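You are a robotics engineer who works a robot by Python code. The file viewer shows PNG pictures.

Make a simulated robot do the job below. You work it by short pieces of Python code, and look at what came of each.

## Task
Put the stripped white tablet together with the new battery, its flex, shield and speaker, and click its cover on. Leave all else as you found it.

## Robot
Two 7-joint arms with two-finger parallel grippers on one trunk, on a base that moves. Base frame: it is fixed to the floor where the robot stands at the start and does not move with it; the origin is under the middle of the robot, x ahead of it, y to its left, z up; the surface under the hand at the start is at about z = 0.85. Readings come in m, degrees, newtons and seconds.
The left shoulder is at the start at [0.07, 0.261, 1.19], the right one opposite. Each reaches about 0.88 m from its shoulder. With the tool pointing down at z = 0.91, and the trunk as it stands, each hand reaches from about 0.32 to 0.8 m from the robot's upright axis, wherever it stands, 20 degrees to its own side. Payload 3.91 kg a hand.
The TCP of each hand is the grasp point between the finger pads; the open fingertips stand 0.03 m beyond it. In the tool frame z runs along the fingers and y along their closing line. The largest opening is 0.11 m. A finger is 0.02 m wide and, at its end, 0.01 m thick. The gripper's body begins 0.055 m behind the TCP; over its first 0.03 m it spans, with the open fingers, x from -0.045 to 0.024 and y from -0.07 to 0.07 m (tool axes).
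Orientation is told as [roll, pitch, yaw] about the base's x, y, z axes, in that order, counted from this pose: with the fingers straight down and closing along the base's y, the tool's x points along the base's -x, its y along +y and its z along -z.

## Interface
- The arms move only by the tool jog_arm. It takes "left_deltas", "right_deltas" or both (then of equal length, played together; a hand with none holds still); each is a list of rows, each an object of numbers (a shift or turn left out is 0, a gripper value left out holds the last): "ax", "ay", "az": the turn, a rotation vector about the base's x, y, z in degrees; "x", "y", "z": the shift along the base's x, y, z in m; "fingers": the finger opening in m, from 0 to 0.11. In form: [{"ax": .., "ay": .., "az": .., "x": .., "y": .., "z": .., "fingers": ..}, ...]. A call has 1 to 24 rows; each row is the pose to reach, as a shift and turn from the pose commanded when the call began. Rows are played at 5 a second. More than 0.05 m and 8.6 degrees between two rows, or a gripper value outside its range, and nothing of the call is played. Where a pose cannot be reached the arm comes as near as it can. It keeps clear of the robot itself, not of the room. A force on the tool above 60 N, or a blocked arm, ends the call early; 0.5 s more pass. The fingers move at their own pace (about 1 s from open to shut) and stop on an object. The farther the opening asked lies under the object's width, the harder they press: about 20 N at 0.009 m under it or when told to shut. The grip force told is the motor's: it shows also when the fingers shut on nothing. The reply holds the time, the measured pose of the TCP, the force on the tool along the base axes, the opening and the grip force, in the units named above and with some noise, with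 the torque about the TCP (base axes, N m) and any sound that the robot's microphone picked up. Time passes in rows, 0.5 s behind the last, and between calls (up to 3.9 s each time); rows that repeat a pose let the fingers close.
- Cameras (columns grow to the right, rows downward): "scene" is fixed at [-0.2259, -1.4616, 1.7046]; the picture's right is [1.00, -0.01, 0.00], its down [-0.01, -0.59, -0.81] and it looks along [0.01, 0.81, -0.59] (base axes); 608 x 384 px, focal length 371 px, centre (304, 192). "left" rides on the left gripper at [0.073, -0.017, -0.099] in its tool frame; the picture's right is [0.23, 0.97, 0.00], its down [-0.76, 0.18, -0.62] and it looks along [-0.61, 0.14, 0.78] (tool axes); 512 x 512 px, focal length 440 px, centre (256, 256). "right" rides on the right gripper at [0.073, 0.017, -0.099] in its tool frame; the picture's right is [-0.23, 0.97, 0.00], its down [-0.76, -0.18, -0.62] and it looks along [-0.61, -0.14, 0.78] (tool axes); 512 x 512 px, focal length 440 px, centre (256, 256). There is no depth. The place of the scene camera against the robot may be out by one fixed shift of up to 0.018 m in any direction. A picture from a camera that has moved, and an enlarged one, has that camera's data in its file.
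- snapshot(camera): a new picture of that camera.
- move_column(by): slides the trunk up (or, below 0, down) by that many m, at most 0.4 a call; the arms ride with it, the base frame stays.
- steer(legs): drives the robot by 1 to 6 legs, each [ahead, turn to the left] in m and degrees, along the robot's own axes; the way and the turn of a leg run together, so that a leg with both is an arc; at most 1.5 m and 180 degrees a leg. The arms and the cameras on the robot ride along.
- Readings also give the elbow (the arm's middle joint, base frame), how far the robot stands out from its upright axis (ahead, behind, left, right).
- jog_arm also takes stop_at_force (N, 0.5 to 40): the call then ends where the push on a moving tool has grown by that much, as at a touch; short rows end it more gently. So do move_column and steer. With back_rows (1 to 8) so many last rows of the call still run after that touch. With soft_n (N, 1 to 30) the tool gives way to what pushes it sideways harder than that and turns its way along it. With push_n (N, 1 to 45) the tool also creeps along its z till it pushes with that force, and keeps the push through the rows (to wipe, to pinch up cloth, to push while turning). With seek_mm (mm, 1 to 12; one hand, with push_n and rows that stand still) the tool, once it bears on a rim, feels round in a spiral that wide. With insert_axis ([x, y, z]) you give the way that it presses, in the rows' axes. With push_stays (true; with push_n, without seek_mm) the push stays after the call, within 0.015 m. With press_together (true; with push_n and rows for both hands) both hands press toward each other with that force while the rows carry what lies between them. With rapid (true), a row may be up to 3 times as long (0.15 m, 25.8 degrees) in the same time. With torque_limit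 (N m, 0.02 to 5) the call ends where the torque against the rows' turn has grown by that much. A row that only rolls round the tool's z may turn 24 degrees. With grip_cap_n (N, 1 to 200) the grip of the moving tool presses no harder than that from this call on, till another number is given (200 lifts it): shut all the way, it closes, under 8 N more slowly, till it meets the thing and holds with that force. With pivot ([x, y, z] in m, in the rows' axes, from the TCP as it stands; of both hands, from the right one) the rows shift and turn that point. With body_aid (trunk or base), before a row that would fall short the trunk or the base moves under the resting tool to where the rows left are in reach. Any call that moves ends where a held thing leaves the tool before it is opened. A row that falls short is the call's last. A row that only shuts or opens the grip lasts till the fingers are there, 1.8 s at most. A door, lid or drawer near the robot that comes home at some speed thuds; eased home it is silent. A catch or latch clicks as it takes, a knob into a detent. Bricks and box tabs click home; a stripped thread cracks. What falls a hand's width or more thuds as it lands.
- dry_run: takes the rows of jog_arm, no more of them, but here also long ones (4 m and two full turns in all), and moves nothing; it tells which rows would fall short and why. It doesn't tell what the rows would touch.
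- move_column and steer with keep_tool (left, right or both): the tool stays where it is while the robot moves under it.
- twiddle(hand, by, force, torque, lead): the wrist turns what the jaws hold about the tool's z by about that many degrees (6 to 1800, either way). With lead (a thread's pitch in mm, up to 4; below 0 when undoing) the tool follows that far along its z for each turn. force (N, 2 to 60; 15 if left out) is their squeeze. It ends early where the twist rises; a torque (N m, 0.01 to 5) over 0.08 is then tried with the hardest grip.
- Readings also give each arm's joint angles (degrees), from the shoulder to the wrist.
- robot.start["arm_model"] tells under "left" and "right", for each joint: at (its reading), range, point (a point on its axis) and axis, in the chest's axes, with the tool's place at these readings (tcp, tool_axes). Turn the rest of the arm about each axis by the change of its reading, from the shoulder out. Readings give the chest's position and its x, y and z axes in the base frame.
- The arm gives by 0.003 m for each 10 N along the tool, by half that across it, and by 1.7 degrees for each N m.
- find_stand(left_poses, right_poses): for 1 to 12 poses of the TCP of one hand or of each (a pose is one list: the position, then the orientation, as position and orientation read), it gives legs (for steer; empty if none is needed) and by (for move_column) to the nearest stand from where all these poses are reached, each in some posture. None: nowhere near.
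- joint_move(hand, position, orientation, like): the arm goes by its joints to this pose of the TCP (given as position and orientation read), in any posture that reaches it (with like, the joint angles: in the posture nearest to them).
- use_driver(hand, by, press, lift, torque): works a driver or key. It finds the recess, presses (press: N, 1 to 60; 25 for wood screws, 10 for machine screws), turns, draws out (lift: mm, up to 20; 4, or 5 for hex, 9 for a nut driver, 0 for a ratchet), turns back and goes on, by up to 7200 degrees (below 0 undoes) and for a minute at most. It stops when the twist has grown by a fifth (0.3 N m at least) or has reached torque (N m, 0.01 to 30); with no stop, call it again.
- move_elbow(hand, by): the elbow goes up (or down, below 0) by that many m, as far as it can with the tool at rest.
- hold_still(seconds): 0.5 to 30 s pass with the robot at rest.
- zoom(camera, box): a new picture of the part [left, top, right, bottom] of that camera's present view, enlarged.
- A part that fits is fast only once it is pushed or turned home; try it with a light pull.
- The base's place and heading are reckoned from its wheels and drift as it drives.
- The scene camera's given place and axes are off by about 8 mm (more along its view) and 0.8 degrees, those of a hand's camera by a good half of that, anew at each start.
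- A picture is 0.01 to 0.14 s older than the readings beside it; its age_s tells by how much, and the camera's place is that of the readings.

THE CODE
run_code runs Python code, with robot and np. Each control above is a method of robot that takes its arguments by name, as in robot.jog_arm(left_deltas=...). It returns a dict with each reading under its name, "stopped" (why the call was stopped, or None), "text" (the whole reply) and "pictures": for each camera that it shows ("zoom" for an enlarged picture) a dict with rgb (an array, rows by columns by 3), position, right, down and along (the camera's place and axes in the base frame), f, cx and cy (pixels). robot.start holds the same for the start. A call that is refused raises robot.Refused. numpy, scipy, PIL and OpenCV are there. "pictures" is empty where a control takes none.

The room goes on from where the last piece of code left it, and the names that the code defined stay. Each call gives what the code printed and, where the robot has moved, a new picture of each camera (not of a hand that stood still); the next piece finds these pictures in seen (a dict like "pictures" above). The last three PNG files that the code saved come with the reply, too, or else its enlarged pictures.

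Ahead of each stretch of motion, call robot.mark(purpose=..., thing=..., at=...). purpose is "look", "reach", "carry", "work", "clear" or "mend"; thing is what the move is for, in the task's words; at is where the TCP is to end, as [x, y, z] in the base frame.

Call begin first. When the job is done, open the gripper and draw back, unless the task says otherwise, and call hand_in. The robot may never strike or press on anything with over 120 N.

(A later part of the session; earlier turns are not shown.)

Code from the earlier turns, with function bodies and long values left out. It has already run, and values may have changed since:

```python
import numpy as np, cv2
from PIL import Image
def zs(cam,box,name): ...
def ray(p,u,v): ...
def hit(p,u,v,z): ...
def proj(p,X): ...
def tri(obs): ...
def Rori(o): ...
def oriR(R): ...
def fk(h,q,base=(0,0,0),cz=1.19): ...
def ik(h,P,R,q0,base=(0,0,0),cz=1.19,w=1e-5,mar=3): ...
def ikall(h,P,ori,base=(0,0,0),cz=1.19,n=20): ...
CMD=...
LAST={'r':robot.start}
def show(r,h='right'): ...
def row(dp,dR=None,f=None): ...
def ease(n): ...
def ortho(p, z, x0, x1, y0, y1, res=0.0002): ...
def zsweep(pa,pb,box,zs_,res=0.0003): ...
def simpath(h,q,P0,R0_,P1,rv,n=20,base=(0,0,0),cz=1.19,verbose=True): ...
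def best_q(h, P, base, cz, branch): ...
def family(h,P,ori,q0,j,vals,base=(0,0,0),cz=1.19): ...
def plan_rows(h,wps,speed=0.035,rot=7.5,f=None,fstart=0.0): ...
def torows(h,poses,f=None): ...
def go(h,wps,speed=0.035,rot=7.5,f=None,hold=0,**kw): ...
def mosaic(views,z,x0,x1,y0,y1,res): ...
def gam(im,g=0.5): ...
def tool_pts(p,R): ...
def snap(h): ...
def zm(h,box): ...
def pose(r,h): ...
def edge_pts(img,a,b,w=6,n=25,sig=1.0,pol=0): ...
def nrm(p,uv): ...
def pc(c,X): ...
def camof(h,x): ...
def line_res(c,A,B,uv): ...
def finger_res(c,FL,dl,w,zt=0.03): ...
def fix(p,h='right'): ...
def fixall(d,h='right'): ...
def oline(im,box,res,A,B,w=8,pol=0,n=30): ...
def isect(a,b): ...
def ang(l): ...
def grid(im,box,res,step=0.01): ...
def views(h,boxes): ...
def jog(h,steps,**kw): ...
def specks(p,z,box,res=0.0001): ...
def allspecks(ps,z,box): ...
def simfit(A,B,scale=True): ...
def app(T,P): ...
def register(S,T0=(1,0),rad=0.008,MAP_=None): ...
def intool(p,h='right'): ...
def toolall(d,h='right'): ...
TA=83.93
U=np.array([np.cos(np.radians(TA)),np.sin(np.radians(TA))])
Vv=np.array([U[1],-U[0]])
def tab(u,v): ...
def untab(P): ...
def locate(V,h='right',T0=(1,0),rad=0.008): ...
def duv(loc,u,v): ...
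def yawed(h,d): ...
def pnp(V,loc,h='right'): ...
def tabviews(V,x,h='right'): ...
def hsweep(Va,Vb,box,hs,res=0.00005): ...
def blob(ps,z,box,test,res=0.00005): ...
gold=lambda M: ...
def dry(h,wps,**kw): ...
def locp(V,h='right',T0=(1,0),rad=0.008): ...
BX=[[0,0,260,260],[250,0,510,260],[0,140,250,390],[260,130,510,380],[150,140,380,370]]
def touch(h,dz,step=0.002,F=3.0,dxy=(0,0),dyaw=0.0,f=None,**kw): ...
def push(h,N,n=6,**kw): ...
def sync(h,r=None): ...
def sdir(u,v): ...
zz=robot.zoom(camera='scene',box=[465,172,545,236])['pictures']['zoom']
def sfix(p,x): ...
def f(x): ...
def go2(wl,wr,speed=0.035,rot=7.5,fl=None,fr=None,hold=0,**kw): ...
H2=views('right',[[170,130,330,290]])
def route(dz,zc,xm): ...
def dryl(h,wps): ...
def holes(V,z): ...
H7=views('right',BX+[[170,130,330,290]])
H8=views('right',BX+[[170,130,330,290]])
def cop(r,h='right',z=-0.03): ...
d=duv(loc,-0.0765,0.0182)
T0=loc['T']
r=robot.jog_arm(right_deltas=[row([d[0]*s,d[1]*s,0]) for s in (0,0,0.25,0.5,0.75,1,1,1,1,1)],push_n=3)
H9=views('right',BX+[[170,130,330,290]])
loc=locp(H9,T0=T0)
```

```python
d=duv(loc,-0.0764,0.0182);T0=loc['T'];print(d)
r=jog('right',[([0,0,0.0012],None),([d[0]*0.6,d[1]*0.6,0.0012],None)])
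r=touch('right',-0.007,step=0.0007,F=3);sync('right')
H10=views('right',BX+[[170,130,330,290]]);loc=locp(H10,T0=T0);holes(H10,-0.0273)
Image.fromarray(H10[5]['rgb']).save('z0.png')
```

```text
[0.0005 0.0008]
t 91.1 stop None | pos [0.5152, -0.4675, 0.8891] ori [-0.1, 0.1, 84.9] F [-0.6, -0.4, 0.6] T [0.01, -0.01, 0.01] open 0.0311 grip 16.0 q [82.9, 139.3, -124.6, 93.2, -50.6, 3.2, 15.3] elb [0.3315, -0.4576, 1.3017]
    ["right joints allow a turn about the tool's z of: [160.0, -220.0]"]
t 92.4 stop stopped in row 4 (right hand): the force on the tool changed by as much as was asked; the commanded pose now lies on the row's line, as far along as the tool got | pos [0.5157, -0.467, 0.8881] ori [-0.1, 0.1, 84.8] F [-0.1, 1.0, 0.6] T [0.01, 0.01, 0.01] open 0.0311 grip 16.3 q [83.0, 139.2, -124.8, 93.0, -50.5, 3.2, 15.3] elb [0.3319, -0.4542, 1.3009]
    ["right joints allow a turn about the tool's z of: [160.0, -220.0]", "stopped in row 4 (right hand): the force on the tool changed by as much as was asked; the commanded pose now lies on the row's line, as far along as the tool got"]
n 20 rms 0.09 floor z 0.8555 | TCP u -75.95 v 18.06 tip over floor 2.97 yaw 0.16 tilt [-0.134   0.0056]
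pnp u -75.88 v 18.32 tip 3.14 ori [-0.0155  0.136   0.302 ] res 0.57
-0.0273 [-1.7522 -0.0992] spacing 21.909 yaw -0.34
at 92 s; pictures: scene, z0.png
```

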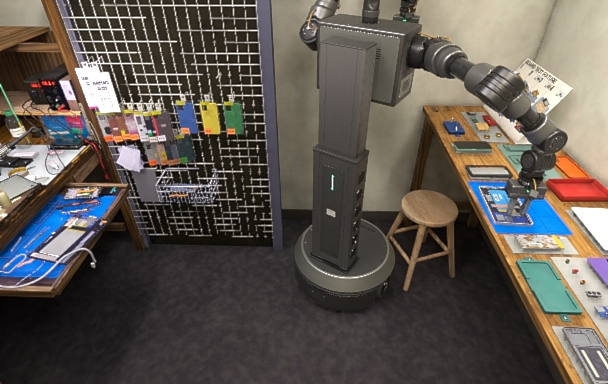

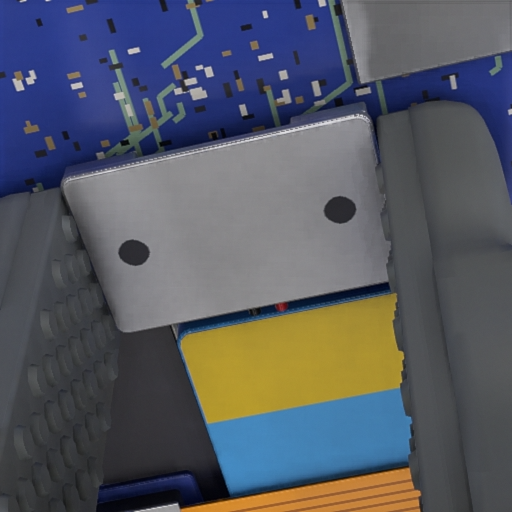

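```python
robot.mark(purpose='carry',thing='shield',at=CMD['right'][0].tolist())
T0=loc['T']
r=jog('right',[([0,0,0.0003],0.042),([0,0,0.0003],0.042),([0,0,0.0003],0.042)])
H11=views('right',BX+[[170,130,330,290]]);loc=locp(H11,T0=T0)
for z in (-0.0273,-0.028,-0.029,-0.030): holes(H11,z)
Image.fromarray(H11[5]['rgb']).save('z0.png')
```

```text
t 93.4 stop None | pos [0.5159, -0.467, 0.8881] ori [-0.1, 0.2, 84.8] F [-0.1, -0.3, 0.7] T [0.0, 0.04, 0.01] open 0.0421 grip 0.1 q [83.0, 139.2, -124.8, 93.0, -50.5, 3.2, 15.3] elb [0.3319, -0.4542, 1.3009]
    ["right joints allow a turn about the tool's z of: [160.0, -220.0]"]
n 24 rms 0.07 floor z 0.8555 | TCP u -75.91 v 18.36 tip over floor 2.95 yaw 0.22 tilt [-0.1228  0.0236]
pnp u -75.85 v 18.49 tip 3.07 ori [-0.0567  0.1301  0.2891] res 0.42
-0.0273 [-2.0414  0.2215] spacing 21.659 yaw -1.44
-0.028 [-1.6291  0.0976] spacing 21.779 yaw -1.44
-0.029 [-1.0411 -0.0728] spacing 21.953 yaw -1.44
-0.03 [-0.4549 -0.2471] spacing 22.126 yaw -1.44
at 93 s; pictures: scene, right, z0.png
```

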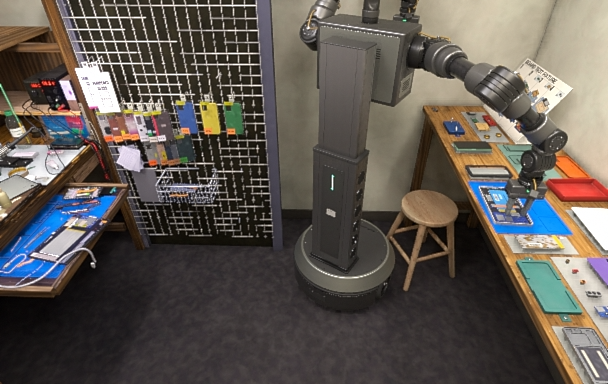

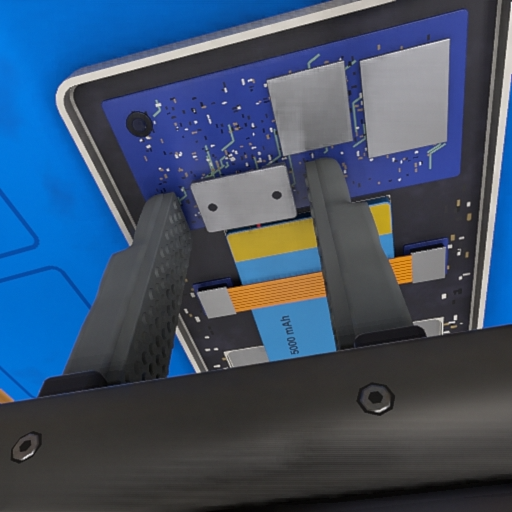

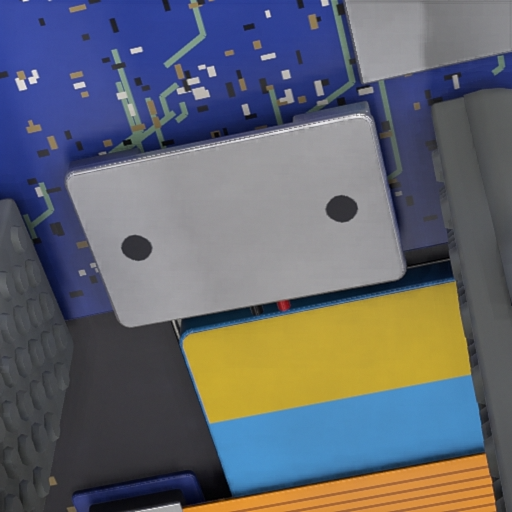

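```python
H11[6]=zm('right',[185,160,270,245]);H11[7]=zm('right',[235,145,320,230])
Image.fromarray(np.hstack([H11[6]['rgb'],H11[7]['rgb']])).save('z0.png')
def shield_edges(V,z):
    box=(-0.018,0.016,-0.021,0.021);res=0.00005
    M=mosaic([intool(V[5])],z,*box,res);o=holes({5:V[5]},z).mean(0)*1e-3
    L={'far':oline(M,box,res,(o[0]+0.0098,-0.013),(o[0]+0.0098,0.012),w=14),'out':oline(M,box,res,(o[0]-0.007,o[1]-0.0159),(o[0]+0.007,o[1]-0.0159),w=10),
       'near':oline(M,box,res,(o[0]-0.0098,-0.013),(o[0]-0.0098,0.012),w=8,pol=0)}
    print({k:round(ang(l),2) for k,l in L.items()});return M
A=shield_edges(H10,-0.0273);B=shield_edges(H11,-0.028);shield_edges(H2,-0.0271) if 5 in H2 else None
Image.fromarray(np.hstack([A,B])).resize((1260,510)).save('z1.png')
box=(-0.10,-0.06,-0.042,0.012);res=0.00006
Image.fromarray(grid(mosaic(tabviews(H11,loc['x']),0.0024,*box,res),box,res,0.005)).save('z2.png')
```

```text
-0.0273 [-1.7522 -0.0992] spacing 21.909 yaw -0.34
{'far': np.float64(89.48), 'out': np.float64(0.36), 'near': np.float64(90.05)}
-0.028 [-1.6291  0.0976] spacing 21.779 yaw -1.44
{'far': np.float64(88.23), 'out': np.float64(0.35), 'near': np.float64(89.36)}
at 93 s; pictures: z0.png, z1.png, z2.png
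```

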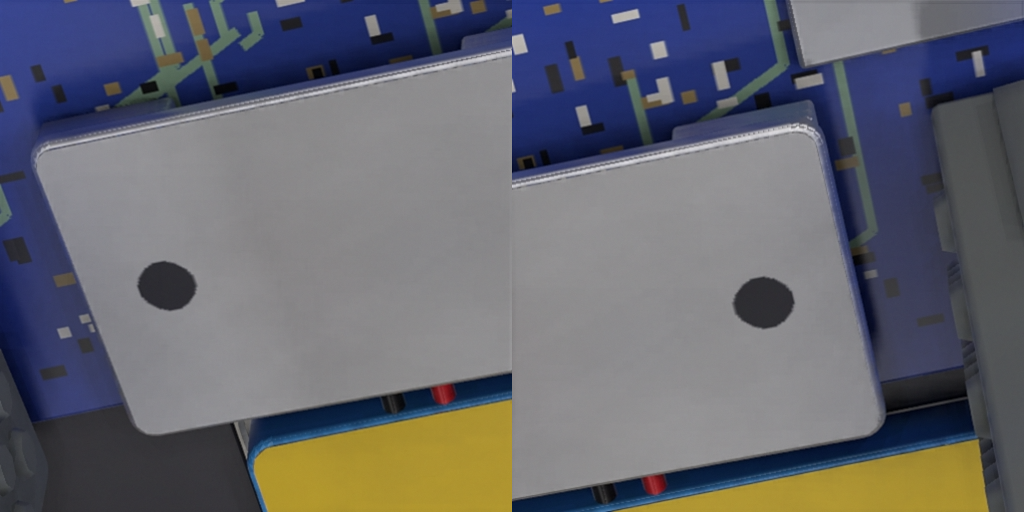

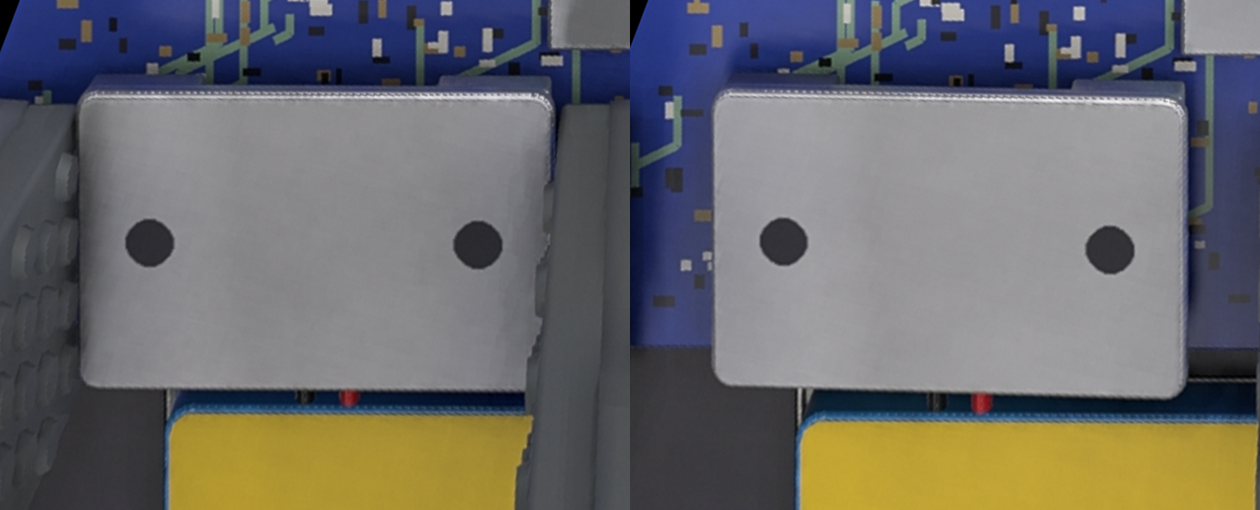

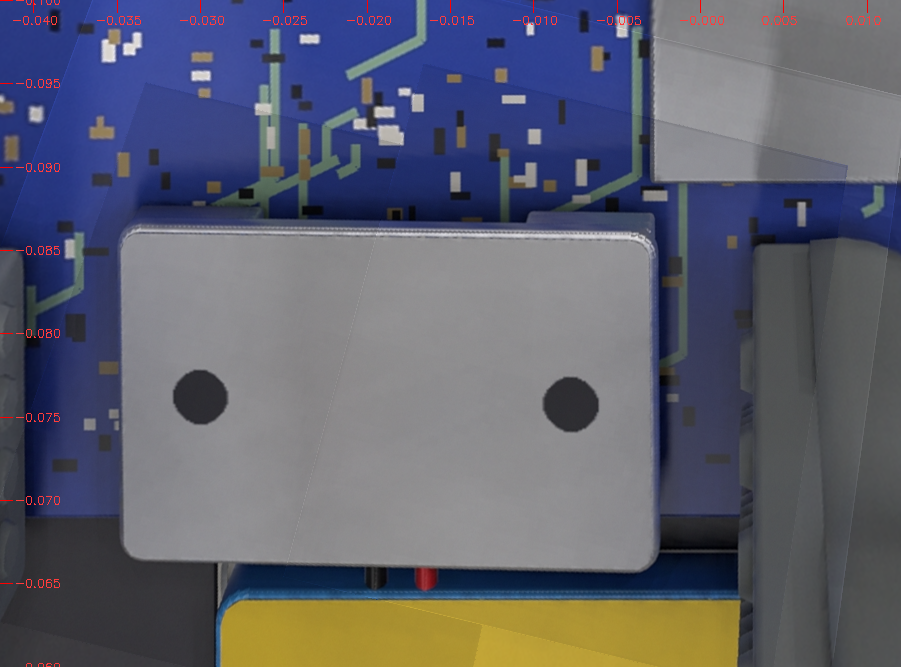

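```python
T0=loc['T'];d=duv(loc,loc['uv'][0],0.0205);print(d)
robot.mark(purpose='mend',thing='shield',at=(CMD['right'][0]+[d[0],d[1],0.0004]).tolist())
r=jog('right',[([d[0]*0.5,d[1]*0.5,0.0004],0.038),([d[0],d[1],0.0004],0.0335),([d[0],d[1],0.0004],0.0335),([d[0],d[1],0.0004],0.0335)])
H12=views('right',BX+[[170,130,330,290]]);loc=locp(H12,T0=T0)
for z in (-0.028,-0.029,-0.030): holes(H12,z)
B=shield_edges(H12,-0.029)
Image.fromarray(H12[5]['rgb']).save('z0.png')
```

```text
[ 0.0021 -0.0002]
t 94.3 stop None | pos [0.5176, -0.4682, 0.8883] ori [-0.1, 0.1, 84.8] F [-0.5, 0.0, -0.7] T [-0.01, -0.03, 0.0] open 0.0341 grip 0.1 q [83.0, 138.9, -124.7, 92.6, -50.6, 3.5, 15.3] elb [0.3339, -0.4581, 1.3016]
    ["right joints allow a turn about the tool's z of: [160.0, -220.0]"]
n 24 rms 0.06 floor z 0.8547 | TCP u -76.19 v 20.89 tip over floor 3.30 yaw 0.27 tilt [-0.0188  0.07  ]
pnp u -76.18 v 20.84 tip 3.40 ori [-0.046   0.1236  0.257 ] res 0.47
-0.028 [-1.8563  1.0802] spacing 21.794 yaw 0.01
-0.029 [-1.2714  0.916 ] spacing 21.969 yaw 0.02
-0.03 [-0.6859  0.749 ] spacing 22.143 yaw 0.01
-0.029 [-1.2714  0.916 ] spacing 21.969 yaw 0.02
{'far': np.float64(89.89), 'out': np.float64(0.33), 'near': np.float64(89.67)}
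at 94 s; pictures: scene, right, z0.png
```

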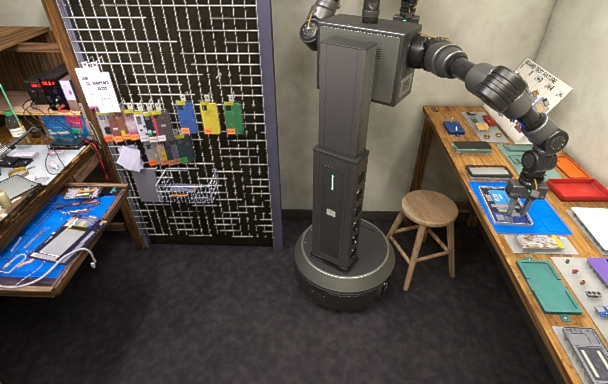

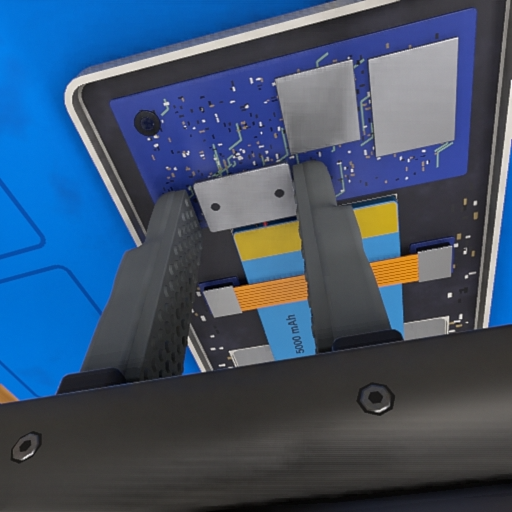

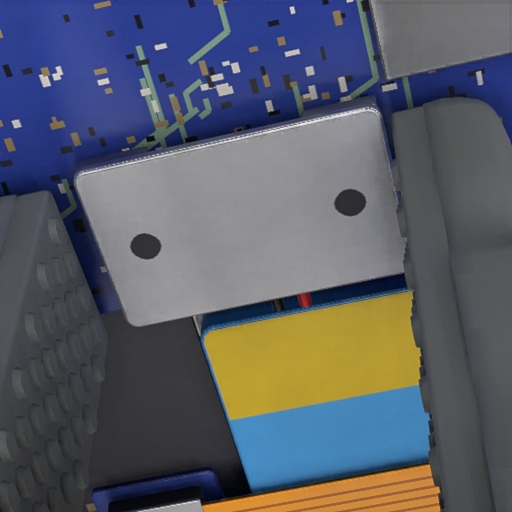

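```python
T0=loc['T'];d=duv(loc,-0.0777,0.0198)
robot.mark(purpose='work',thing='shield',at=(CMD['right'][0]+[d[0],d[1],0.0013]).tolist())
r=jog('right',[([d[0]*0.4,d[1]*0.4,0.001],0.040),([d[0],d[1],0.006],0.040),([d[0],d[1],0.007],0.040),([d[0],d[1],0.007],0.0),([d[0],d[1],0.006],0.0),([d[0],d[1],0.005],0.0)])
r=push('right',15,n=9);sync('right');cop(r)
H13=views('right',BX+[[170,130,330,290]]);loc=locp(H13,T0=T0)
Image.fromarray(H13[5]['rgb']).save('z0.png')
```

```text
t 97.1 stop None | pos [0.516, -0.4704, 0.8951] ori [0.0, 0.1, 84.9] F [0.0, 0.7, -0.4] T [0.0, 0.01, 0.04] open 0.0 grip 0.1 q [82.0, 139.2, -123.8, 93.0, -50.8, 4.1, 15.3] elb [0.3332, -0.4548, 1.3075]
    ["right joints allow a turn about the tool's z of: [160.0, -220.0]"]
t 99.2 stop None | pos [0.5175, -0.4695, 0.8897] ori [-0.2, 0.3, 84.8] F [0.0, -2.2, 14.2] T [0.0, -0.03, 0.02] open 0.0 grip 0.0 q [82.8, 138.8, -124.8, 92.3, -50.3, 3.6, 15.2] elb [0.3334, -0.4547, 1.304]
    ["right joints allow a turn about the tool's z of: [170.0, -220.0]", 'heard: snap']
contact point from TCP, world mm 2.1 4.6 u,v 4.8 1.6
n 17 rms 0.05 floor z 0.8549 | TCP u -77.78 v 20.24 tip over floor 4.67 yaw 0.28 tilt [-0.1038  0.2584]
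pnp u -77.80 v 20.20 tip 4.74 ori [-0.1419  0.2842  0.2513] res 0.36
at 99 s; pictures: scene, right, z0.png
```

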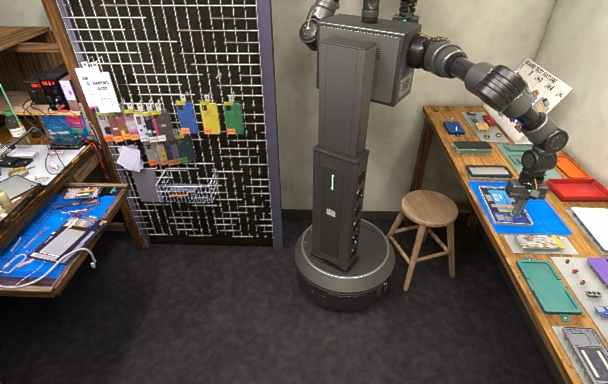

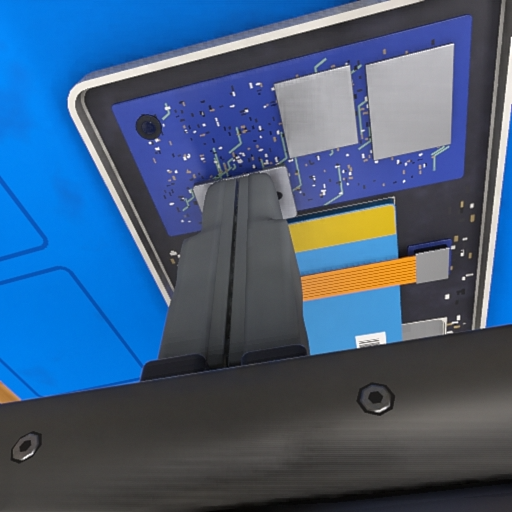

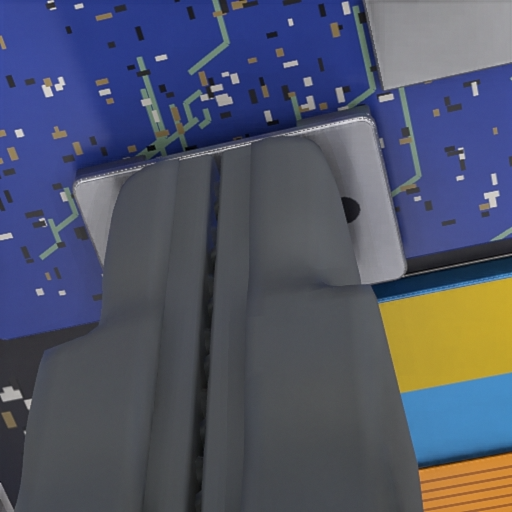

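```python
T_sh=loc['T'];P0=CMD['right'][0]
wps=[(P0+[0.002,0.004,0.025],None),(P0+[0.02,0.06,0.045],Rori([0,0,92])),([0.6,-0.15,0.935],Rori([0,0,125])),([0.6,0.1,0.935],Rori([0,0,155])),([0.57,0.30,0.94],Rori([0,0,177])),([0.488,0.402,0.92],Rori([0,0,188]))]
dryl('right',wps+[([0.482,0.417,0.878],None)])
robot.mark(purpose='reach',thing='speaker',at=[0.482,0.417,0.882])
r=go('right',wps,speed=0.04,f=0.058)
K1=views('right',[[120,100,330,310]]);q=fix(K1['full']);print(q['Pt'],oriR(q['Rt']),r['stands out'])
box=(0.45,0.515,0.38,0.455);res=0.0001
Image.fromarray(gam(grid(mosaic(fixall(K1),0.8545,*box,res),box,res),0.6)).save('z0.png');Image.fromarray(gam(K1[0]['rgb'],0.6)).save('z1.png')
```

```text
every row is in reach
t 104.6 stop None | pos [0.4874, 0.4007, 0.9157] ori [0.0, 0.3, -172.1] F [-0.1, 0.0, -0.3] T [-0.02, 0.0, 0.01] open 0.0578 grip 0.1 q [88.8, 16.4, -112.0, 71.1, -68.5, 5.7, 14.9] elb [0.5235, 0.1836, 1.2634]
    ["right joints allow a turn about the tool's z of: [160.0, -200.0]", 'heard: pop, pop']
[0.4873 0.4011 0.9152] [  -0.1115    0.2159 -172.0596] [0.66, 0.284, 0.323, 0.421]
at 105 s; pictures: scene, right, z0.png, z1.png
```

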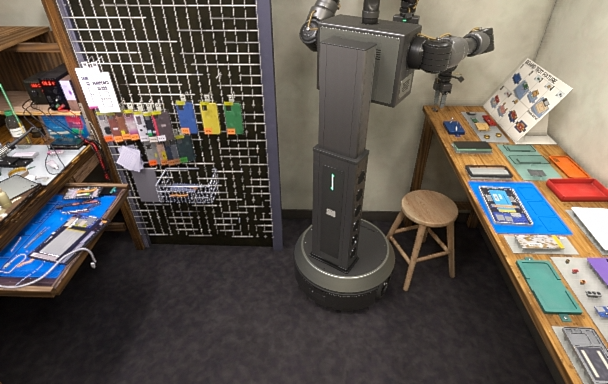

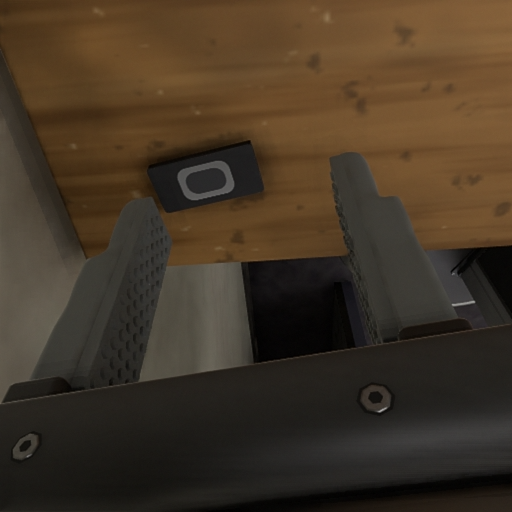

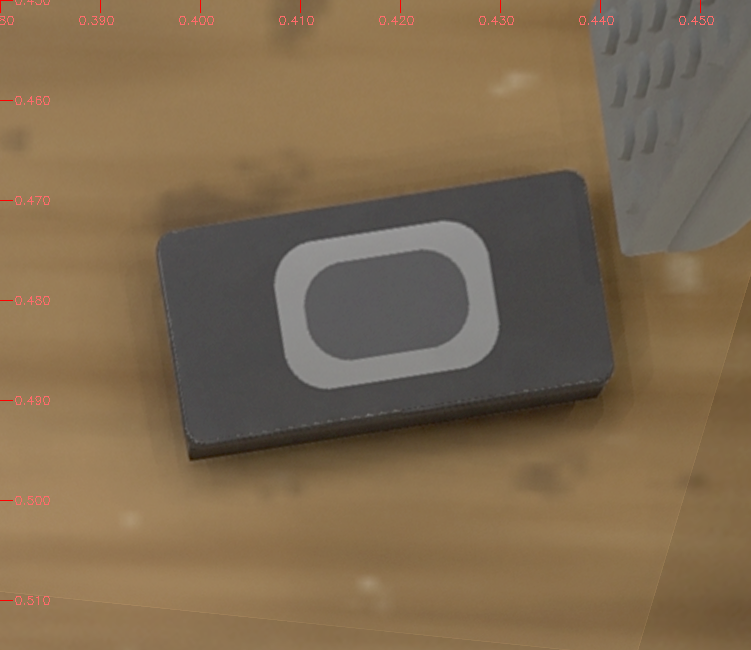

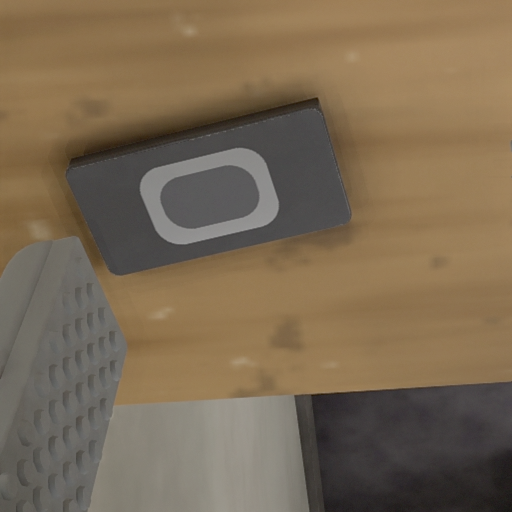

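```python
print(r['text'])
a=zs('scene',[475,178,555,230],'z0.png');b=zs('scene',[420,90,608,210],'z1.png');c=zs('scene',[482,198,532,230],'z2.png')
```

```text
time_s: 104.6
left_position: [0.2267, 0.3077, 1.2406]
left_orientation: [0.4, -0.1, 69.1]
left_force: [0.4, -0.3, -0.1]
left_ft_torque: [0.0, -0.02, -0.01]
left_opening: 0.1099
left_grasp_force: 0.1
left_joint angles: [142.2, -2.0, -108.6, 109.2, -51.1, 42.4, -140.3]
left_elbow: [-0.01, 0.3793, 1.5771]
right_position: [0.4874, 0.4007, 0.9157]
right_orientation: [0.0, 0.3, -172.1]
right_force: [-0.1, 0.0, -0.3]
right_ft_torque: [-0.02, 0.0, 0.01]
right_opening: 0.0578
right_grasp_force: 0.1
right_joint angles: [88.8, 16.4, -112.0, 71.1, -68.5, 5.7, 14.9]
right_elbow: [0.5235, 0.1836, 1.2634]
right joints allow a turn about the tool's z of: [160.0, -200.0]
trunk travel left (down, up): [-0.797, 0.143]
robot x, y, heading: [-0.0006, 0.002, 56.5]
stands out: [0.66, 0.284, 0.323, 0.421]
chest position: [-0.0003, 0.0008, 1.2839]
chest axes: [[0.548, 0.8365, -0.0001], [-0.8365, 0.548, 0.0004], [0.0004, -0.0001, 1.0]]
heard: pop, pop
at 105 s; pictures: z0.png, z1.png, z2.png
```

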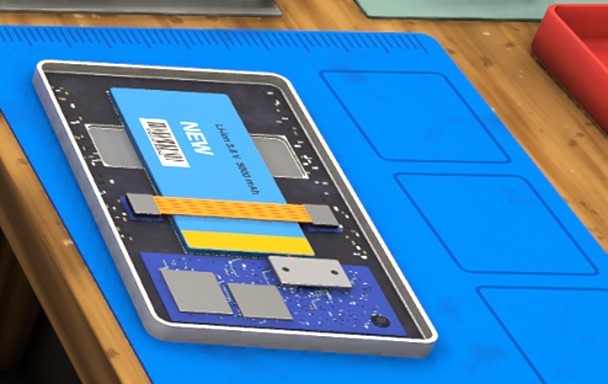

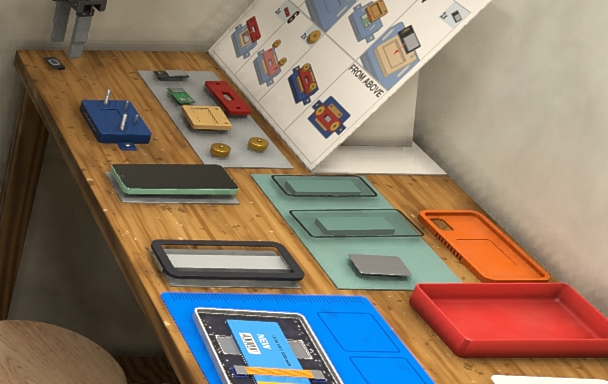

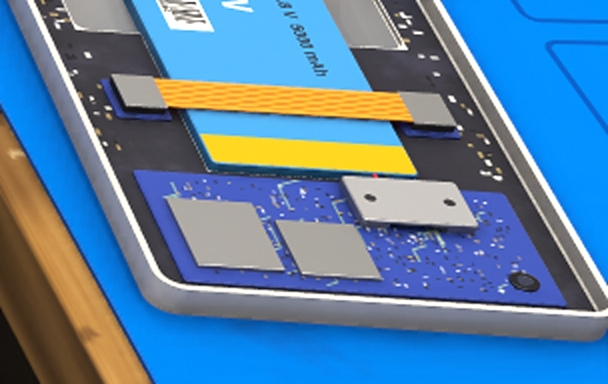

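```python
zn=robot.zoom(camera='scene',box=[465,172,545,236])['pictures']['zoom']
A=zz['rgb'].astype(int);B=zn['rgb'].astype(int)
im=np.stack([A.mean(2),B.mean(2),B.mean(2)],-1).astype(np.uint8)[60:340,130:490]
Image.fromarray(im).resize((1440,1120),Image.BICUBIC).save('z0.png')
Image.fromarray(zn['rgb'][170:320,200:440]).resize((1440,900),Image.BICUBIC).save('z1.png')
```

```text
at 105 s; pictures: z0.png, z1.png
```

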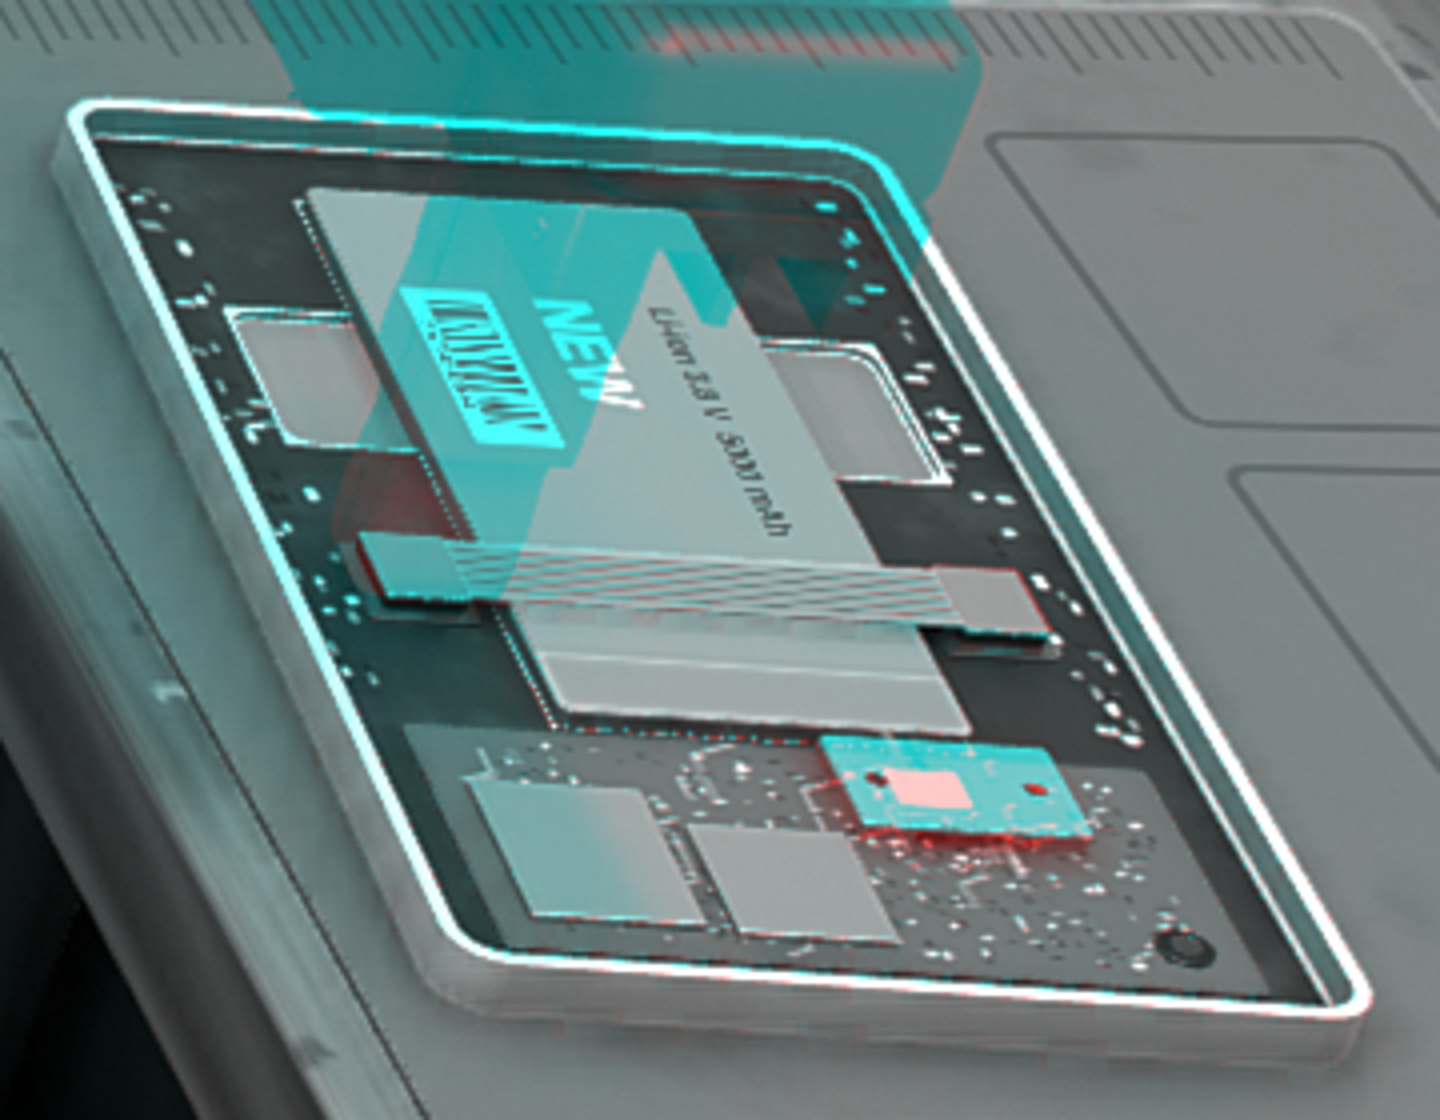

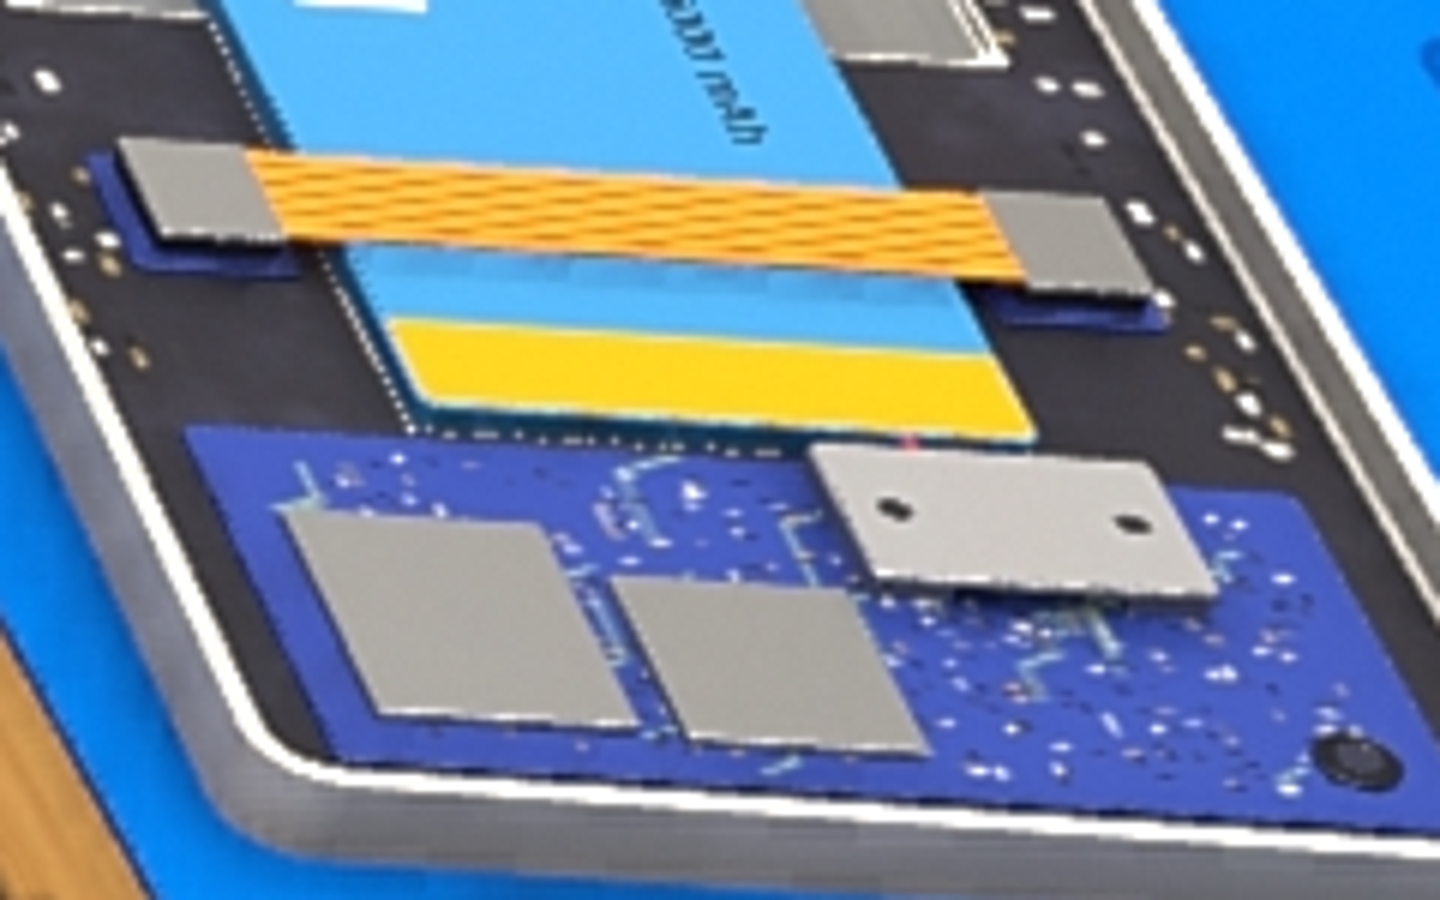

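```python
d=np.array([0.4807,0.4186])-q['Pt'][:2];sync('right');T_=CMD['right'][0][:2]+d
robot.mark(purpose='reach',thing='speaker',at=[T_[0],T_[1],0.882])
r=go('right',[([T_[0],T_[1],0.899],yawed('right',188.6-360-oriR(q['Rt'])[2])),([T_[0],T_[1],0.887],None)],speed=0.008,f=0.055,stop_at_force=6)
if not r['stopped']: r=touch('right',-0.012,step=0.0012,F=2.5)
K2=views('right',[[150,120,350,320]])
box=(-0.025,0.025,-0.04,0.04);res=0.0001
Image.fromarray(gam(grid(mosaic(toolall(K2),-0.0256,*box,res),box,res),0.6)).save('z0.png')
```

```text
t 106.5 stop None | pos [0.4806, 0.4186, 0.8871] ori [0.0, 0.2, -171.1] F [0.3, 0.8, -1.1] T [-0.01, 0.02, 0.01] open 0.0548 grip 0.1 q [85.7, 12.0, -113.6, 63.0, -66.2, 6.8, 11.2] elb [0.5059, 0.202, 1.2434]
    ["right joints allow a turn about the tool's z of: [170.0, -200.0]"]
t 108.9 stop stopped in row 10 (right hand): the force on the tool changed by as much as was asked; the commanded pose now lies on the row's line, as far along as the tool got | pos [0.4809, 0.42, 0.8802] ori [0.0, 0.2, -171.1] F [-0.3, 0.0, 0.3] T [-0.02, 0.03, 0.0] open 0.0548 grip 0.1 q [85.0, 11.6, -113.8, 61.6, -65.7, 6.9, 10.4] elb [0.5041, 0.2025, 1.238]
    ["right joints allow a turn about the tool's z of: [170.0, -200.0]", "stopped in row 10 (right hand): the force on the tool changed by as much as was asked; the commanded pose now lies on the row's line, as far along as the tool got"]
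at 109 s; pictures: scene, right, z0.png
```

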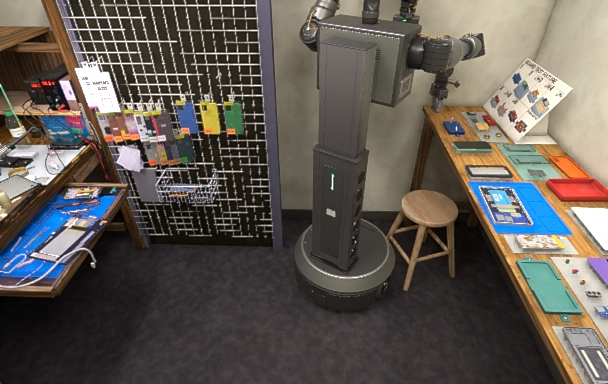

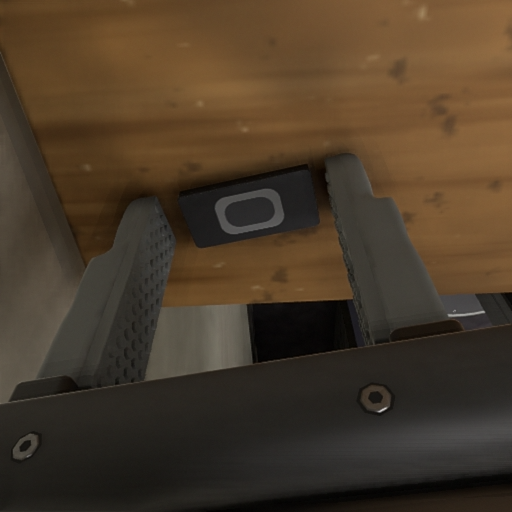

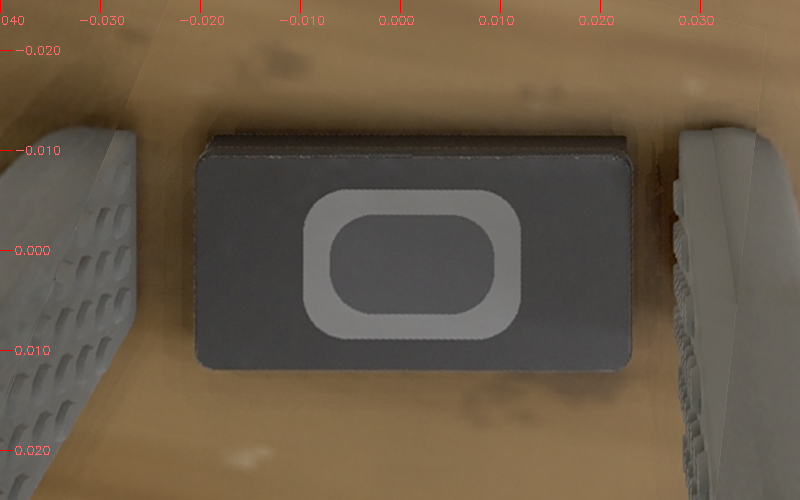

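```python
def ring(V,z,k=0):
    box=(-0.012,0.013,-0.016,0.016);res=0.00004
    M=cv2.cvtColor(mosaic([intool(V[k])],z,*box,res),cv2.COLOR_RGB2GRAY).astype(np.float32);M=cv2.GaussianBlur(M,(0,0),2)
    th=(np.percentile(M,25)+np.percentile(M,92))/2;m=(M>th).astype(np.uint8)
    cs,_=cv2.findContours(m,cv2.RETR_EXTERNAL,cv2.CHAIN_APPROX_NONE);c=max(cs,key=cv2.contourArea);mo=cv2.moments(c)
    cx=box[0]+mo['m01']/mo['m00']*res;cy=box[2]+mo['m10']/mo['m00']*res
    a=0.5*np.degrees(np.arctan2(2*mo['mu11'],mo['mu20']-mo['mu02']))
    print(z,'centre %.2f %.2f size %.3f yaw %.2f'%(cx*1e3,cy*1e3,np.sqrt(mo['m00'])*res*1e3,-a));return cx,cy,np.sqrt(mo['m00'])*res*1e3,-a
ring(K2,-0.0259)
dp=[0.0,-0.001,0.0017]
r=jog('right',[(dp,0.048),(dp,0.032),(dp,0.032),(dp,0.032)],grip_cap_n=16)
K3=views('right',[[150,120,350,320]])
for z in (-0.0259,-0.027,-0.028): ring(K3,z)
Image.fromarray(gam(grid(mosaic(toolall(K3),-0.0273,*box,res),box,res),0.6)).save('z0.png')
```

```text
-0.0259 centre 1.61 1.11 size 17.564 yaw -0.32
t 110.2 stop None | pos [0.4817, 0.4188, 0.8813] ori [0.0, 0.2, -171.1] F [-0.2, 0.8, 0.1] T [-0.03, -0.02, 0.0] open 0.0431 grip 15.3 q [85.1, 11.8, -113.7, 62.1, -65.8, 6.8, 10.6] elb [0.5019, 0.2039, 1.2393]
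    ["right joints allow a turn about the tool's z of: [170.0, -200.0]"]
-0.0259 centre 0.47 0.15 size 17.327 yaw 0.13
-0.027 centre 1.15 -0.04 size 17.483 yaw 0.11
-0.028 centre 1.76 -0.22 size 17.626 yaw 0.10
at 110 s; pictures: scene, right, z0.png
```

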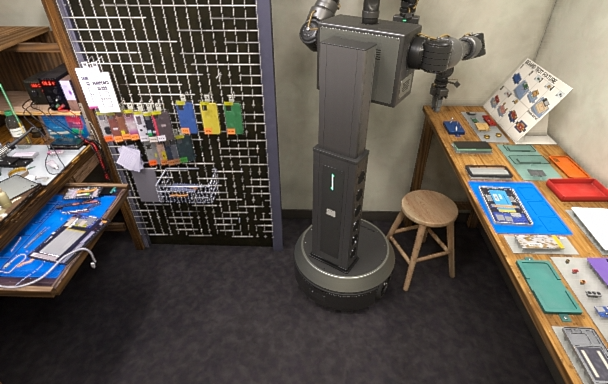

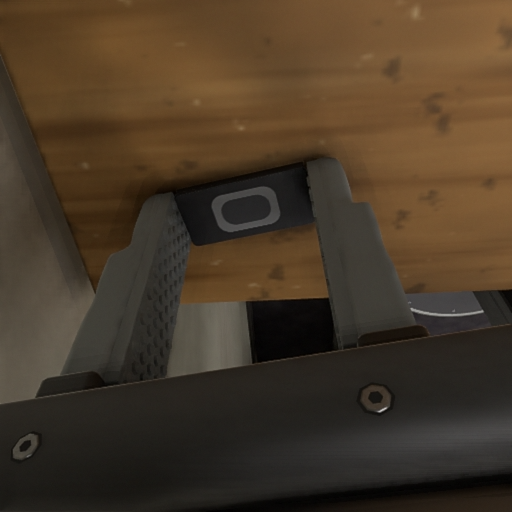

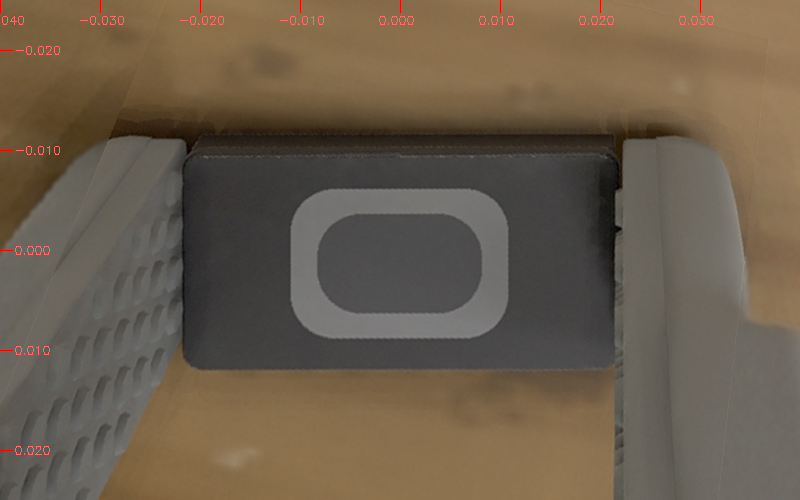

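```python
PK=app(T_sh,tab(0.0688,0.0));yawT=TA+np.degrees(np.angle(T_sh[0]));print(PK,yawT)
P0=CMD['right'][0]
wps=[(P0+[0.001,-0.003,0.025],None),(P0+[0.02,-0.04,0.065],Rori([0,0,192])),([0.58,0.28,0.945],Rori([0,0,202])),([0.6,0.1,0.94],Rori([0,0,220])),([0.59,-0.15,0.938],Rori([0,0,245])),([PK[0]+0.01,PK[1]+0.025,0.93],Rori([0,0,yawT+178])),([PK[0],PK[1],0.918],Rori([0,0,yawT+180]))]
dryl('right',wps+[([PK[0],PK[1],0.884],None),(np.r_[app(T_sh,tab(-0.034,0.041)),0.9],None),(np.r_[app(T_sh,tab(-0.078,0.02)),0.888],None)])
robot.mark(purpose='carry',thing='speaker',at=[PK[0],PK[1],0.889])
r=go('right',wps,speed=0.04)
K4=views('right',[[150,120,350,320]]+BX);loc=locp(K4,T0=T_sh);ring(K4,-0.02755)
```

```text
[ 0.5098 -0.3219] 84.6071664535842
every row is in reach
t 115.1 stop None | pos [0.5101, -0.3191, 0.9157] ori [-0.1, 0.2, -95.4] F [-0.3, 0.1, -0.1] T [-0.04, 0.03, 0.01] open 0.0431 grip 15.4 q [83.8, 136.2, -116.0, 121.0, -61.2, -10.8, -136.8] elb [0.3509, -0.4515, 1.3007]
    ["right joints allow a turn about the tool's z of: [310.0, -30.0]"]
n 31 rms 0.09 floor z 0.8547 | TCP u 71.16 v -0.43 tip over floor 30.41 yaw -180.03 tilt [-0.2141  0.0844]
pnp u 71.09 v -0.24 tip 30.42 ori [  -0.337     0.1335 -180.0869] res 0.58
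-0.02755 centre 1.43 -0.11 size 17.527 yaw 0.20
at 115 s; pictures: scene, right, 445_zoom.png, 446_zoom.png, 447_zoom.png
```

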